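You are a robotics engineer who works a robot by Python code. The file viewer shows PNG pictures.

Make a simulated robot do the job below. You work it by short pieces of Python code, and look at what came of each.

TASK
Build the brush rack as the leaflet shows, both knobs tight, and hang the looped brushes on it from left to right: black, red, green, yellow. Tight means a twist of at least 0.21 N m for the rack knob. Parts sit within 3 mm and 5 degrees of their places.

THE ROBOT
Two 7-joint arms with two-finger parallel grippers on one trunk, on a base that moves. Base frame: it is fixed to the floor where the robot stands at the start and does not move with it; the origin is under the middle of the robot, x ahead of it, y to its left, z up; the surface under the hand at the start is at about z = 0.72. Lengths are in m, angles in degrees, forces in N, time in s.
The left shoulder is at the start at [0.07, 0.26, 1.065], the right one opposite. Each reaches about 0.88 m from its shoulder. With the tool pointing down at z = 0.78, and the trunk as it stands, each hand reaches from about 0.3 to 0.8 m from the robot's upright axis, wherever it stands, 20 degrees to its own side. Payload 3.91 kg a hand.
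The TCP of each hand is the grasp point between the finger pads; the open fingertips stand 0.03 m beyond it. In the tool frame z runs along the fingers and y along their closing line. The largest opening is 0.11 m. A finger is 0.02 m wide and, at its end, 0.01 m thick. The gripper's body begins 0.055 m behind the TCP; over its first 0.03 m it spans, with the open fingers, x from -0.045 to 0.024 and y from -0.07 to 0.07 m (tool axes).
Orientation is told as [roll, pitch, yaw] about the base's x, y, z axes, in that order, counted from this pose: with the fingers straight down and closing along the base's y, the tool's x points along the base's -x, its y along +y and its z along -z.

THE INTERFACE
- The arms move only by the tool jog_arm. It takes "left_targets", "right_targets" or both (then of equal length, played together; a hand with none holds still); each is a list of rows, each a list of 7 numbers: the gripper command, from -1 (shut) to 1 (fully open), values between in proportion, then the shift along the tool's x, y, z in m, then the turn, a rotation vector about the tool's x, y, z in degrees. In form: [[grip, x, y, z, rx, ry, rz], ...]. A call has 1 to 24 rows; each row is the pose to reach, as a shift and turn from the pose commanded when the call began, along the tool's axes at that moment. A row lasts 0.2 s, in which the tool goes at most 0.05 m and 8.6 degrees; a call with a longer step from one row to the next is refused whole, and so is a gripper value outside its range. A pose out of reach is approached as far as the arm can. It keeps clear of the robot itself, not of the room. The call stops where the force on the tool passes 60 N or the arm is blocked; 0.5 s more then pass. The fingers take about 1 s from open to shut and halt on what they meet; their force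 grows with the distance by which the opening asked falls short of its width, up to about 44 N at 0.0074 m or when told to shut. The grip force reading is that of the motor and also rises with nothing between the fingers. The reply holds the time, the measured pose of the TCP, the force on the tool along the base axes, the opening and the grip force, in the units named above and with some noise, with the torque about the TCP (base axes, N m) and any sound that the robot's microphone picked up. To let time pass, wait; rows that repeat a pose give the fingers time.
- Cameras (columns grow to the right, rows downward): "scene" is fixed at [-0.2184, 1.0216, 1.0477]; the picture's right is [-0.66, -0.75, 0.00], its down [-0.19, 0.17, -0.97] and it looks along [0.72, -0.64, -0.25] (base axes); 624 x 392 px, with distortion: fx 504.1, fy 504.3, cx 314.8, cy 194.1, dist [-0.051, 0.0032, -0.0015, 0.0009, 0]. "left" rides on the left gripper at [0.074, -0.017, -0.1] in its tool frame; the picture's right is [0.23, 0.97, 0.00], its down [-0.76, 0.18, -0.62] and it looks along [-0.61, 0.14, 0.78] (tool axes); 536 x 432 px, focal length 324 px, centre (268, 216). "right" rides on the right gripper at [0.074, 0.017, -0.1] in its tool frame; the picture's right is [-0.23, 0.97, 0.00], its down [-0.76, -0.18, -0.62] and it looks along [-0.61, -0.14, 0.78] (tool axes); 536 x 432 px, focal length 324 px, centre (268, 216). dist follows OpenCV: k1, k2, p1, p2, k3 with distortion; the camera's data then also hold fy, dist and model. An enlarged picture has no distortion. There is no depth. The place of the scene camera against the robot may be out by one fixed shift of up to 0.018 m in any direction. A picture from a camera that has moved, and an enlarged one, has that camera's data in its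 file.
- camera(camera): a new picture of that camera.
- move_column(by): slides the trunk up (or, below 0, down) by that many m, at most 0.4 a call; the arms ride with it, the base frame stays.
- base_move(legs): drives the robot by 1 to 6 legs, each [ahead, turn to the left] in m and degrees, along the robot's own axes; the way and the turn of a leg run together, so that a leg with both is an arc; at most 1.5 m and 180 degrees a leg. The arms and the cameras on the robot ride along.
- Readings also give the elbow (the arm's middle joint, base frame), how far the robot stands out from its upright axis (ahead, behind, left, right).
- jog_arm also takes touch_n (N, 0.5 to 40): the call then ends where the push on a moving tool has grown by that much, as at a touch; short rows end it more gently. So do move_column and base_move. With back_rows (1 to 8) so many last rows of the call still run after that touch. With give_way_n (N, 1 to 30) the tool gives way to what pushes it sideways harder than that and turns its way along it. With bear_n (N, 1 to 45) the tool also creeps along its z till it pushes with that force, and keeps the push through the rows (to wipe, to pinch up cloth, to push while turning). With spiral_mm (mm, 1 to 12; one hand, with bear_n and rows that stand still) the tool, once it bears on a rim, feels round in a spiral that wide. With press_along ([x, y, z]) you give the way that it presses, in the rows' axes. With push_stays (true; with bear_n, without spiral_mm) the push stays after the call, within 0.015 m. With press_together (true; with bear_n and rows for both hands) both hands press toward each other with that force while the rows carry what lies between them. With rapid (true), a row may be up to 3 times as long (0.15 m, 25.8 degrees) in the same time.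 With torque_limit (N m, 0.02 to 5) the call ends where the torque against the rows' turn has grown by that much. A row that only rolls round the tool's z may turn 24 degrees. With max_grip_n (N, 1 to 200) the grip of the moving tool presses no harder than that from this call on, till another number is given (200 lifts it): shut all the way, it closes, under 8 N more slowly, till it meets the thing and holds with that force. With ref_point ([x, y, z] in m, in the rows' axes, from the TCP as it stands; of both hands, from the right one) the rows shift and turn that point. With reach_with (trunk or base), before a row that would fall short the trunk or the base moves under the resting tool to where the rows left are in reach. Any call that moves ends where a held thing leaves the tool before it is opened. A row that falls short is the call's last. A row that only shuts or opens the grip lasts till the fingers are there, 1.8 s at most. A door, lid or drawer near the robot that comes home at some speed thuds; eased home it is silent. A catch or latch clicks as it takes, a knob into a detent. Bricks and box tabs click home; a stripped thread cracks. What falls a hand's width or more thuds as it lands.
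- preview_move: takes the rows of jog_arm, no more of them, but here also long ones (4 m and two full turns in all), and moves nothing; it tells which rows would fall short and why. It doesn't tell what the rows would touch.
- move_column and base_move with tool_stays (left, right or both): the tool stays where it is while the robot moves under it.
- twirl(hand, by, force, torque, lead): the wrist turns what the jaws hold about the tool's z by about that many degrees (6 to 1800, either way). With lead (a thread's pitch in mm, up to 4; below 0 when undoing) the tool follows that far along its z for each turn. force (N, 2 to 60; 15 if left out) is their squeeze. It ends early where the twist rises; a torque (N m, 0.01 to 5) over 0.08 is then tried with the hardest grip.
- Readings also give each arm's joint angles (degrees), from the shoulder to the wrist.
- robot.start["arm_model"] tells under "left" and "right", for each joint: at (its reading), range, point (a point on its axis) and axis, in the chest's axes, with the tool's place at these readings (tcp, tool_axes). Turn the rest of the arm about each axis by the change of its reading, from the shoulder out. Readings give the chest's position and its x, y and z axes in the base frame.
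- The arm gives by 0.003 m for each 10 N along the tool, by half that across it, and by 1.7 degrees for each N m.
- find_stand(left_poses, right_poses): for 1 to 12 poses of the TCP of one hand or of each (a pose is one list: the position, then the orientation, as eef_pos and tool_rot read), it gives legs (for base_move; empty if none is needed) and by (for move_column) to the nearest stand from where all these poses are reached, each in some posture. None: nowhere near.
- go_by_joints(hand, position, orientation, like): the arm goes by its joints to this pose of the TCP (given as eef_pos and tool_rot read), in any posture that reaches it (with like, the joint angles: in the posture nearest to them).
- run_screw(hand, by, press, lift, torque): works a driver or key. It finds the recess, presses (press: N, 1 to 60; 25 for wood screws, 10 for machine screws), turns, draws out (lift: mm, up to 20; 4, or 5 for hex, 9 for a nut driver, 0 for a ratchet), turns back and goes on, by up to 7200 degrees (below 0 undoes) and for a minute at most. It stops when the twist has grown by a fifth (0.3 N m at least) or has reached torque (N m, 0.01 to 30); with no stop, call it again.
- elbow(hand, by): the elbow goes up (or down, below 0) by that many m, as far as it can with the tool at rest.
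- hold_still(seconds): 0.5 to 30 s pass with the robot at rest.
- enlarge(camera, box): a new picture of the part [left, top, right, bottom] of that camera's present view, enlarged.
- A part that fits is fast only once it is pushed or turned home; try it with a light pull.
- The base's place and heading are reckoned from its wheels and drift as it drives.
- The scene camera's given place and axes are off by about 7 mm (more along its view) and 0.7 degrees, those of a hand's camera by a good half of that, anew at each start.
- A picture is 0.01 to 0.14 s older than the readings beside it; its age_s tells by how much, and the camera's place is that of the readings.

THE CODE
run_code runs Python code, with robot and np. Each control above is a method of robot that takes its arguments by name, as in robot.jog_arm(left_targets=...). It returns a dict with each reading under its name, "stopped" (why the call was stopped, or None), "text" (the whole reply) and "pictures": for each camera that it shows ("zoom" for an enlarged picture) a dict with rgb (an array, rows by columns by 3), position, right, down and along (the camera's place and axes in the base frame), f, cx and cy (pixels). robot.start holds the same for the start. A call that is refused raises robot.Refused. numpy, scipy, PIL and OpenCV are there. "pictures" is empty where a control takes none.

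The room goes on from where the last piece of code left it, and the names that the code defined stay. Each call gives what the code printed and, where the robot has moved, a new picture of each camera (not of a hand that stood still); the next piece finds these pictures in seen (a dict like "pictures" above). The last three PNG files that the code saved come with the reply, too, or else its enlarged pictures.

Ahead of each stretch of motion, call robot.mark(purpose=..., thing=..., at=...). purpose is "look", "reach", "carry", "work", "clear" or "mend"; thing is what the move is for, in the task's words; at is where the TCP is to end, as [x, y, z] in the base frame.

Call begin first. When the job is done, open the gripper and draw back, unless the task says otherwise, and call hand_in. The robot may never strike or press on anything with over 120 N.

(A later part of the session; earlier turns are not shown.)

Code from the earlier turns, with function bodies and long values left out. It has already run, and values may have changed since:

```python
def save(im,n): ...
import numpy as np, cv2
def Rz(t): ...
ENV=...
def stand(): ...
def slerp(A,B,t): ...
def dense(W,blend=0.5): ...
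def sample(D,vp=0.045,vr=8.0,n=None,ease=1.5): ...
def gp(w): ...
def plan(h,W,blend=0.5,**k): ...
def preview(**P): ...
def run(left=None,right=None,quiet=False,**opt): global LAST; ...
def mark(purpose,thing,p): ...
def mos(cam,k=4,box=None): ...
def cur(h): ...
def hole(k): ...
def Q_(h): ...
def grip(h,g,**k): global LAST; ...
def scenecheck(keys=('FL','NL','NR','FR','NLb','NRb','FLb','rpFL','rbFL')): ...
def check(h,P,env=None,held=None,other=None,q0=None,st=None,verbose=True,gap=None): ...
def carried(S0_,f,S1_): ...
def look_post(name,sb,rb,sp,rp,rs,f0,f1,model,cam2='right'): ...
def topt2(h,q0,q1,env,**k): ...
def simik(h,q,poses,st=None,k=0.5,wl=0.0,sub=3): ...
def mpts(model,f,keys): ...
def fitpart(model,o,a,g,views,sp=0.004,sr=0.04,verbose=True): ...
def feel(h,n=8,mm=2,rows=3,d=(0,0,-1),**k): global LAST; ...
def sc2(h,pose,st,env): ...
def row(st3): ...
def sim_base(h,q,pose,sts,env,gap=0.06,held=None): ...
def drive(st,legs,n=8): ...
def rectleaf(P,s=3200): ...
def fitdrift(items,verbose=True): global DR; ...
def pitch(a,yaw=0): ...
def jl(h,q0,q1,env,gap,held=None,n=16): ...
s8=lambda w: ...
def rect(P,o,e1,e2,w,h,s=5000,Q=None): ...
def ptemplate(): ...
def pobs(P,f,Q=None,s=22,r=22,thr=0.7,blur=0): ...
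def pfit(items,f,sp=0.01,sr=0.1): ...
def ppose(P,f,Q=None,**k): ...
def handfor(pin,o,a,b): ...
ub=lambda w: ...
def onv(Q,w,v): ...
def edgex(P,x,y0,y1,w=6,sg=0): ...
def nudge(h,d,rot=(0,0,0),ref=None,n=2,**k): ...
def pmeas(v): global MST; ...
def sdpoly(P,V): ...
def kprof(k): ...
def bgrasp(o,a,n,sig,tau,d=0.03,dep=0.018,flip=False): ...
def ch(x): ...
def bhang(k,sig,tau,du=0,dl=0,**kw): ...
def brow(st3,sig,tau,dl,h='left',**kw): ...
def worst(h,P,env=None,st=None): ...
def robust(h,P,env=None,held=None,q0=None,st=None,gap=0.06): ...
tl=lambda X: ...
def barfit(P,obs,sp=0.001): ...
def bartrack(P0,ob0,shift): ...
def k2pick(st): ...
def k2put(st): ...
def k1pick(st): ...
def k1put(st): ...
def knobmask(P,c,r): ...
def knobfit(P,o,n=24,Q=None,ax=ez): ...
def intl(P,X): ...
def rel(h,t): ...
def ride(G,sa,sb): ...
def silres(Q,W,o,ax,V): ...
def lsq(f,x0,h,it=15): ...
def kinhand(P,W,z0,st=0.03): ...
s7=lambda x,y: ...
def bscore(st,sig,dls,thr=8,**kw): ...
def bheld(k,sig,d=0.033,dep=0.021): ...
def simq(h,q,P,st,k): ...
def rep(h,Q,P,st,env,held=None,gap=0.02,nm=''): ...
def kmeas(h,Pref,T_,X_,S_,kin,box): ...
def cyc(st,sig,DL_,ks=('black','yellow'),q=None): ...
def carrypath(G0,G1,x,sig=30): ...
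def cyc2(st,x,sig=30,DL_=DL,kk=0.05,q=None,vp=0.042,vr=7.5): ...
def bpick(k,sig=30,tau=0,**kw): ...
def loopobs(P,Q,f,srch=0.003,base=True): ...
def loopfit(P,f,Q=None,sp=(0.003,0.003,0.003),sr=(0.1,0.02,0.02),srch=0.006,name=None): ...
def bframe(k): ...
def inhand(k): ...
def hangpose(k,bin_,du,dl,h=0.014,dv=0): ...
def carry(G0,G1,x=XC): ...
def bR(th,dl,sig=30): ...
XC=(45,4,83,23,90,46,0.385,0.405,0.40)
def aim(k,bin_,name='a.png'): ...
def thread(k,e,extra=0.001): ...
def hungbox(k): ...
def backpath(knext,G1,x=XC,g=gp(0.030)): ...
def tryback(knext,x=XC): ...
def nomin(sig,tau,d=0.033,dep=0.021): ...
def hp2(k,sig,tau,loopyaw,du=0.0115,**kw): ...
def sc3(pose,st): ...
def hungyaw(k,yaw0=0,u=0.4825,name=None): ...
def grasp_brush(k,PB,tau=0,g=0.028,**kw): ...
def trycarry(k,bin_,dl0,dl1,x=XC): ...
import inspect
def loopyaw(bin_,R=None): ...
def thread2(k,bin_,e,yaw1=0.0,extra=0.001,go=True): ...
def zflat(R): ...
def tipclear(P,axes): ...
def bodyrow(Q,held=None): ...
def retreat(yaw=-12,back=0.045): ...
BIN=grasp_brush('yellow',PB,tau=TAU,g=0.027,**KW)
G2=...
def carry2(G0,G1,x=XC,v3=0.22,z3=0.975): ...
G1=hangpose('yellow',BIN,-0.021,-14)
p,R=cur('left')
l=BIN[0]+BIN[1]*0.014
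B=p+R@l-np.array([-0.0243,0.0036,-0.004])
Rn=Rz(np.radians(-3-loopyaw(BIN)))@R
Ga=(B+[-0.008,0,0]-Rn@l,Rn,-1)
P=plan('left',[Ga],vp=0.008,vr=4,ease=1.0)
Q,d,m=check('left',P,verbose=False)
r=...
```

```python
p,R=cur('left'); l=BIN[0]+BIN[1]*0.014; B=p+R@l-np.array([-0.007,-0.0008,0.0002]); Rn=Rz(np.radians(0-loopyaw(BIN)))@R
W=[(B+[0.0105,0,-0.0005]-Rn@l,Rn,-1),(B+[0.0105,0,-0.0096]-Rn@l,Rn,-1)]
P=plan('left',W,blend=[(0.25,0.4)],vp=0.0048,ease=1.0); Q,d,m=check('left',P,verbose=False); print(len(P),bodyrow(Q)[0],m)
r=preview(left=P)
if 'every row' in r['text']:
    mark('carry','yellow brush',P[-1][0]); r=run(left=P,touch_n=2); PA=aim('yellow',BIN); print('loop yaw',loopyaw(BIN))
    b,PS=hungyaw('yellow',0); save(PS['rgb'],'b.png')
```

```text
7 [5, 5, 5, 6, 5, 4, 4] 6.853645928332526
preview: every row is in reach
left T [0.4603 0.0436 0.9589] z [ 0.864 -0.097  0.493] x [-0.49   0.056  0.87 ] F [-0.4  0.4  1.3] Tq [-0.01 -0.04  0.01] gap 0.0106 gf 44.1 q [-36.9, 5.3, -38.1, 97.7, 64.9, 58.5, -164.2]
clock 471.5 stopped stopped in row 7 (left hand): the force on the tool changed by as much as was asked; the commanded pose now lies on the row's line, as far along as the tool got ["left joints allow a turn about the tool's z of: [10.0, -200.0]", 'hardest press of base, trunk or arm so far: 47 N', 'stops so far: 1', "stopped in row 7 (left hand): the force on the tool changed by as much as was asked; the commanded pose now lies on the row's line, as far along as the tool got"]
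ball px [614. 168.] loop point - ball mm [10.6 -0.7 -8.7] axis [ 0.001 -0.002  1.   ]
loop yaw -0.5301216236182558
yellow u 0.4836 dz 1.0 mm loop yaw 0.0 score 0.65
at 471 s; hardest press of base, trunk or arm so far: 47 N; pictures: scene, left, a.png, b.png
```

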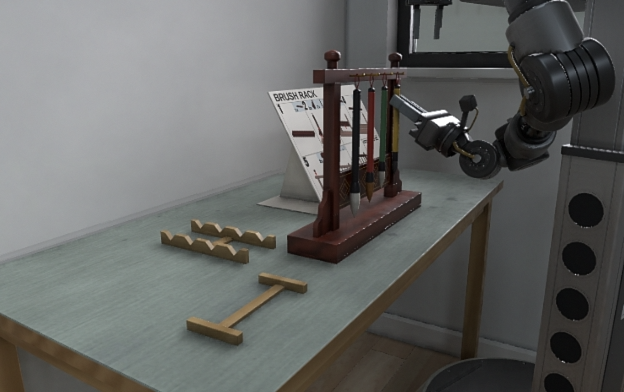

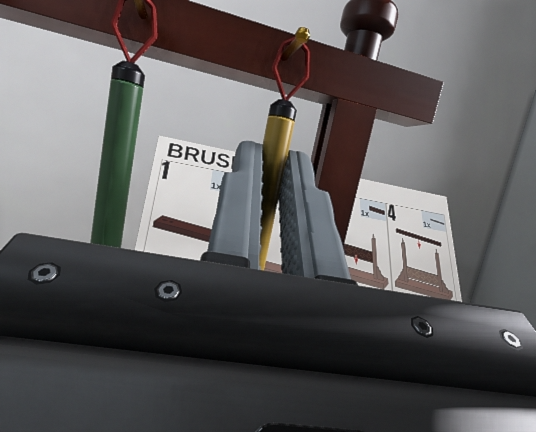

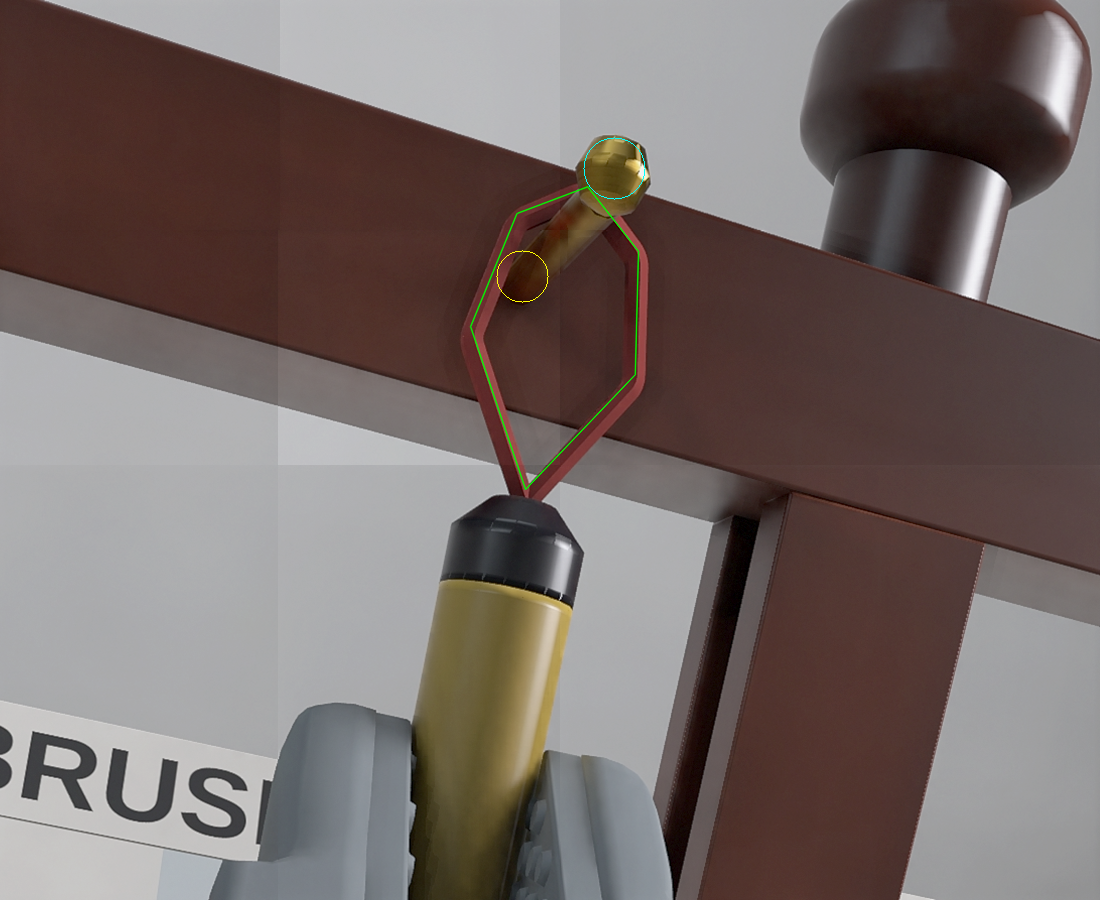

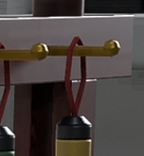

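```python
mark('clear','yellow brush',cur('left')[0]); r=grip('left',gp(0.030))
ENV['hung yellow']=hungbox('yellow')
for k in('black','red','green','yellow'): b,PS=hungyaw(k,0)
p,R=cur('left'); g=gp(0.030); b=retreat(-18,0.046); A=p+R@np.array([BIN[0][0],0,BIN[0][2]])
cands={}
for nm,E,yw in(('a',(0.35,0.20,0.96),-25),('b',(0.34,0.24,0.96),-30),('c',(0.33,0.27,0.96),-35)):
    W=[(*b,g),(np.array([0.395,0.14,0.955]),bR(90,90-90) if False else Rz(np.radians(-22+6))@R,g),(np.array(E),Rz(np.radians(yw+6))@R,gp(0.06))]
    P=sample(dense([(p,R,g)]+W,[(0.35,0.5),(.5,.5)]),vp=0.035,vr=7); Q,d,m=check('left',P); print(nm,bodyrow(Q)[0]); r=preview(left=P); cands[nm]=P
    Pd=[slerp(a,b_,t) for a,b_ in zip([(p,R,g)]+P[:4],P[:5]) for t in(0.5,1)]; print(tipclear(Pd,[(A,0.006),(A+[0,0.062,0],0.006)]))
save(mos('scene',5,[335,55,420,130])['rgb'],'b.png')
```

```text
left T [0.4603 0.0435 0.9587] z [ 0.864 -0.097  0.493] x [-0.49   0.056  0.87 ] F [-0.1 -0.1  0.5] Tq [-0.02  0.02  0.  ] gap 0.0295 gf 0.0 q [-36.9, 5.3, -38.1, 97.6, 64.9, 58.5, -164.1]
clock 472.0 stopped None ["left joints allow a turn about the tool's z of: [10.0, -200.0]", 'hardest press of base, trunk or arm so far: 47 N', 'stops so far: 1']
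black u 0.4824 dz 0.0 mm loop yaw -2.0 score 0.67
red u 0.4837 dz -0.3 mm loop yaw -1.0 score 0.67
green u 0.4849 dz -0.4 mm loop yaw -1.0 score 0.66
yellow u 0.4841 dz -0.3 mm loop yaw -0.5 score 0.65
check left rows 9 end q [ -57.    9.  -13.   90.   68.   84. -122.] margin 9 (j7)
   arm [171, 174, 177, 185, 193, 202, 210, 218, 220]
   hand [50, 57, 66, 74, 87, 99, 115, 133, 140]
   fing [1, 7, 16, 23, 37, 47, 63, 76, 81]
a [9, 9, 15, 33, 47, 59, 71, 82, 87]
preview: every row is in reach
[[8, 29], [7, 28], [6, 27], [8, 25], [14, 24], [21, 23], [31, 20], [43, 22], [54, 29], [66, 40]]
check left rows 10 end q [ -58.    5.    1.   86.   62.   93. -112.] margin 8 (j1)
   arm [171, 174, 178, 186, 194, 201, 207, 211, 213, 214]
   hand [50, 57, 66, 75, 89, 99, 113, 131, 151, 159]
   fing [1, 8, 17, 25, 41, 48, 63, 73, 86, 92]
b [9, 9, 16, 35, 49, 65, 83, 99, 82, 75]
preview: every row is in reach
[[8, 29], [7, 28], [6, 27], [8, 25], [14, 24], [22, 23], [33, 19], [46, 24], [57, 32], [69, 43]]
check left rows 11 end q [ -57.    4.   12.   83.   53.  101. -108.] margin 9 (j1)
   arm [171, 174, 178, 186, 194, 200, 205, 208, 209, 211, 213]
   hand [50, 57, 66, 75, 89, 98, 110, 127, 148, 159, 160]
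   fing [1, 8, 17, 25, 40, 48, 62, 71, 84, 101, 109]
c [9, 9, 16, 35, 50, 68, 88, 105, 88, 75, 72]
preview: every row is in reach
[[8, 29], [7, 28], [6, 27], [8, 25], [14, 24], [22, 23], [33, 19], [45, 24], [57, 32], [69, 43]]
at 472 s; hardest press of base, trunk or arm so far: 47 N; pictures: scene, left, b.png
```

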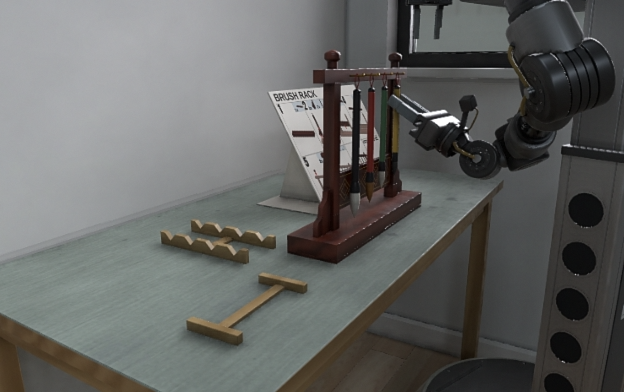

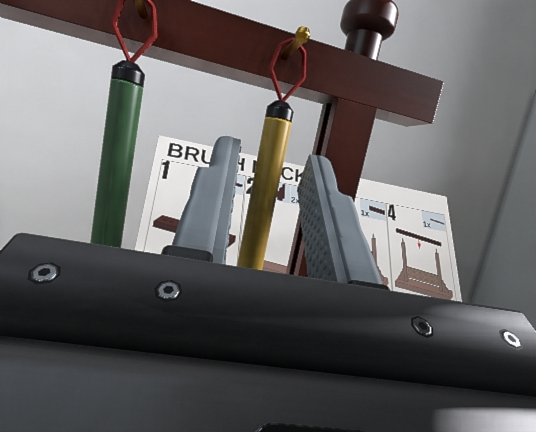

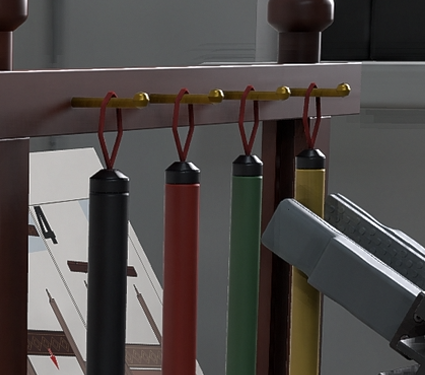

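```python
P=cands['c']; mark('clear','yellow brush',P[-1][0]); r=run(left=P)
for k in('black','red','green','yellow'): b,PS=hungyaw(k,0)
save(mos('scene',4,[260,40,440,275])['rgb'],'a.png')
PL=mos('left',2,[0,0,536,290]); save((255*(PL['rgb']/255)**0.7).astype(np.uint8),'b.png')
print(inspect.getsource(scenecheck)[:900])
```

```text
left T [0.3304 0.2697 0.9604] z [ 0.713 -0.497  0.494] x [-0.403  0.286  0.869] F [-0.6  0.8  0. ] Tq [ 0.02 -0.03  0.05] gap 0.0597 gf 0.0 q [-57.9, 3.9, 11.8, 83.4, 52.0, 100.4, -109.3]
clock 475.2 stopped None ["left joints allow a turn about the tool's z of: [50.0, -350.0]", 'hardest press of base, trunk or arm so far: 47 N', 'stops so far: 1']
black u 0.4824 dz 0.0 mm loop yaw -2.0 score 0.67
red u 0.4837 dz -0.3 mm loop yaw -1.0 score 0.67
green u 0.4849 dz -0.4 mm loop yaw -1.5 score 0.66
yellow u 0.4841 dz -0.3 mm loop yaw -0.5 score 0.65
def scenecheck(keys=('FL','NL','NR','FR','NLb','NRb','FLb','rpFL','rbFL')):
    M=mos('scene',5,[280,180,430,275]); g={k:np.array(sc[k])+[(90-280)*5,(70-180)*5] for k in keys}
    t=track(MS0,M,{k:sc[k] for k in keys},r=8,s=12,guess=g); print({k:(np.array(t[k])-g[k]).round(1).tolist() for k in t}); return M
at 475 s; hardest press of base, trunk or arm so far: 47 N; pictures: scene, left, a.png, b.png
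```

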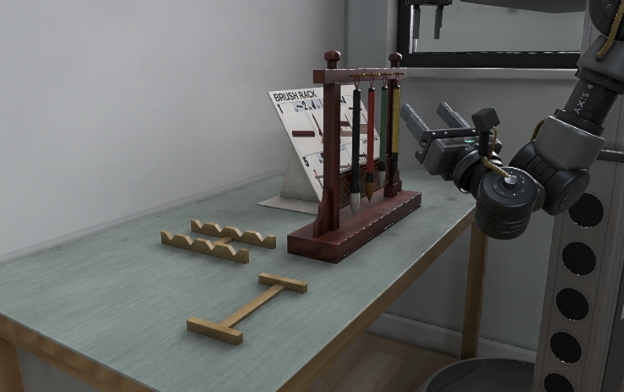

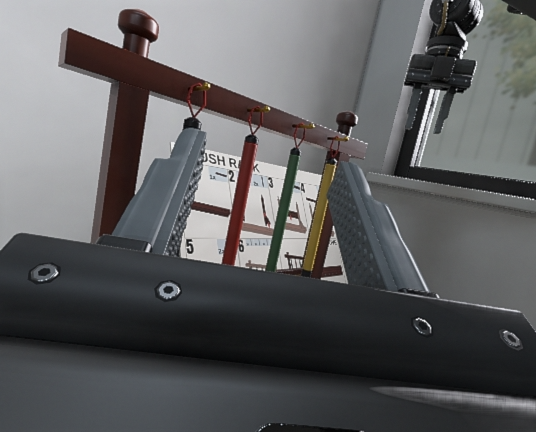

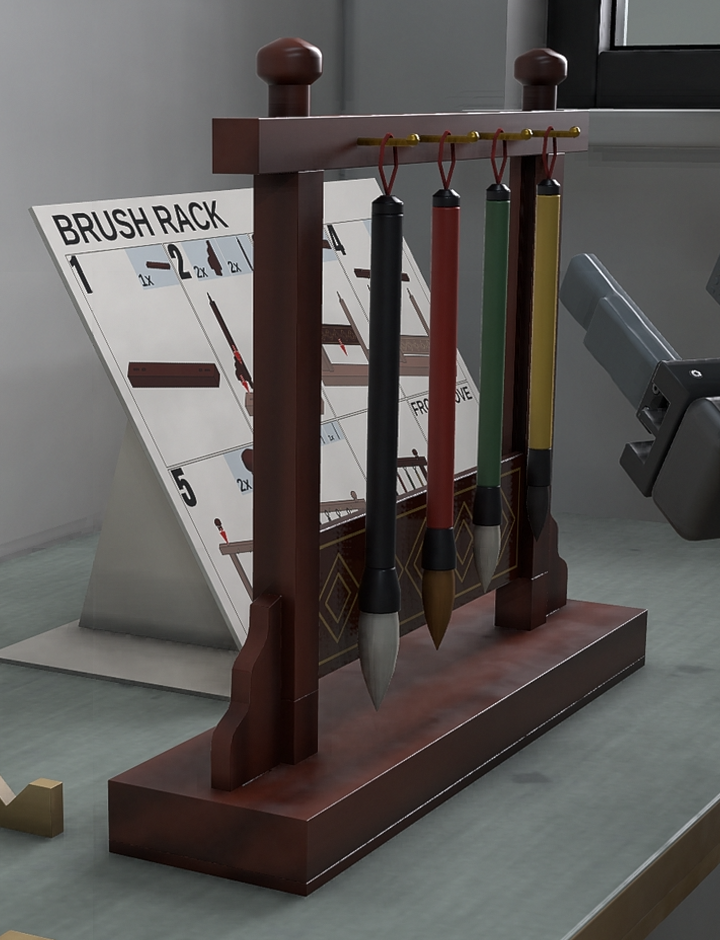

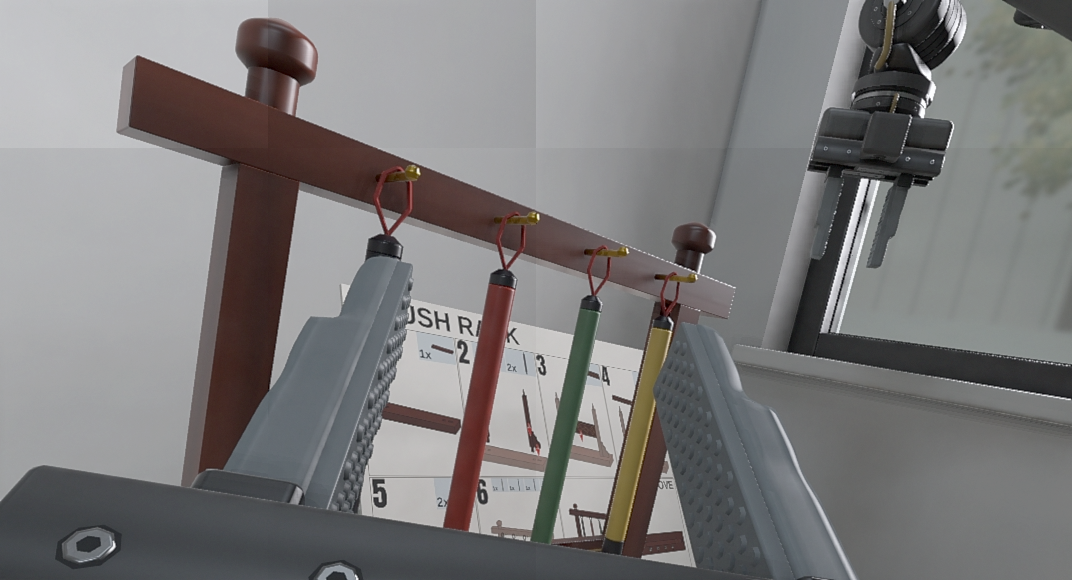

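```python
M=scenecheck()
A0=robot.start['pictures']['scene']['rgb']; A1=robot.camera(camera='scene')['pictures']['scene']['rgb']
c=lambda I: cv2.resize(I[70:360,100:520],None,fx=2,fy=2,interpolation=cv2.INTER_CUBIC)
save(np.vstack([c(A0),c(A1)]),'a.png')
save(np.hstack([mos('scene',6,[300,45,350,125])['rgb'],mos('scene',6,[370,45,420,125])['rgb'],mos('scene',6,[300,170,350,250])['rgb'],mos('scene',6,[365,145,415,225])['rgb']]),'b.png')
```

```text
{'FL': [0.1, -0.1], 'NL': [-0.1, -0.0], 'NR': [-7.8, 5.1], 'NLb': [-0.0, -0.1], 'NRb': [0.2, 0.2], 'FLb': [0.0, -0.3]}
at 475 s; hardest press of base, trunk or arm so far: 47 N; pictures: a.png, b.png
```

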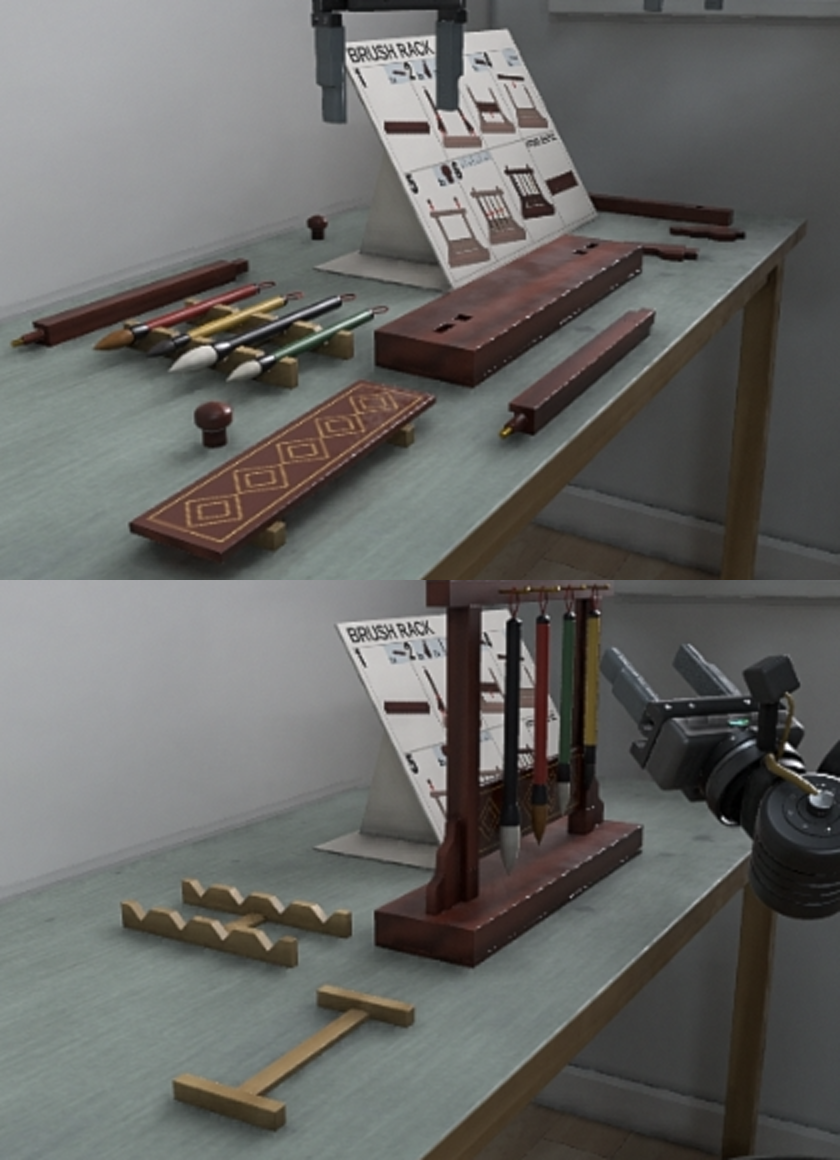

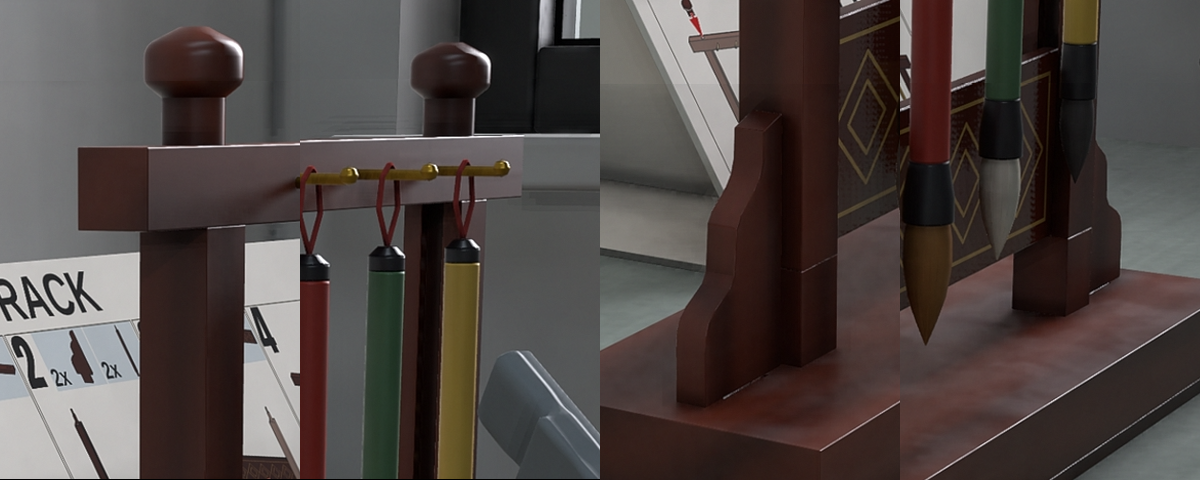

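Request:
hand_in()

```text
Handed in.
```

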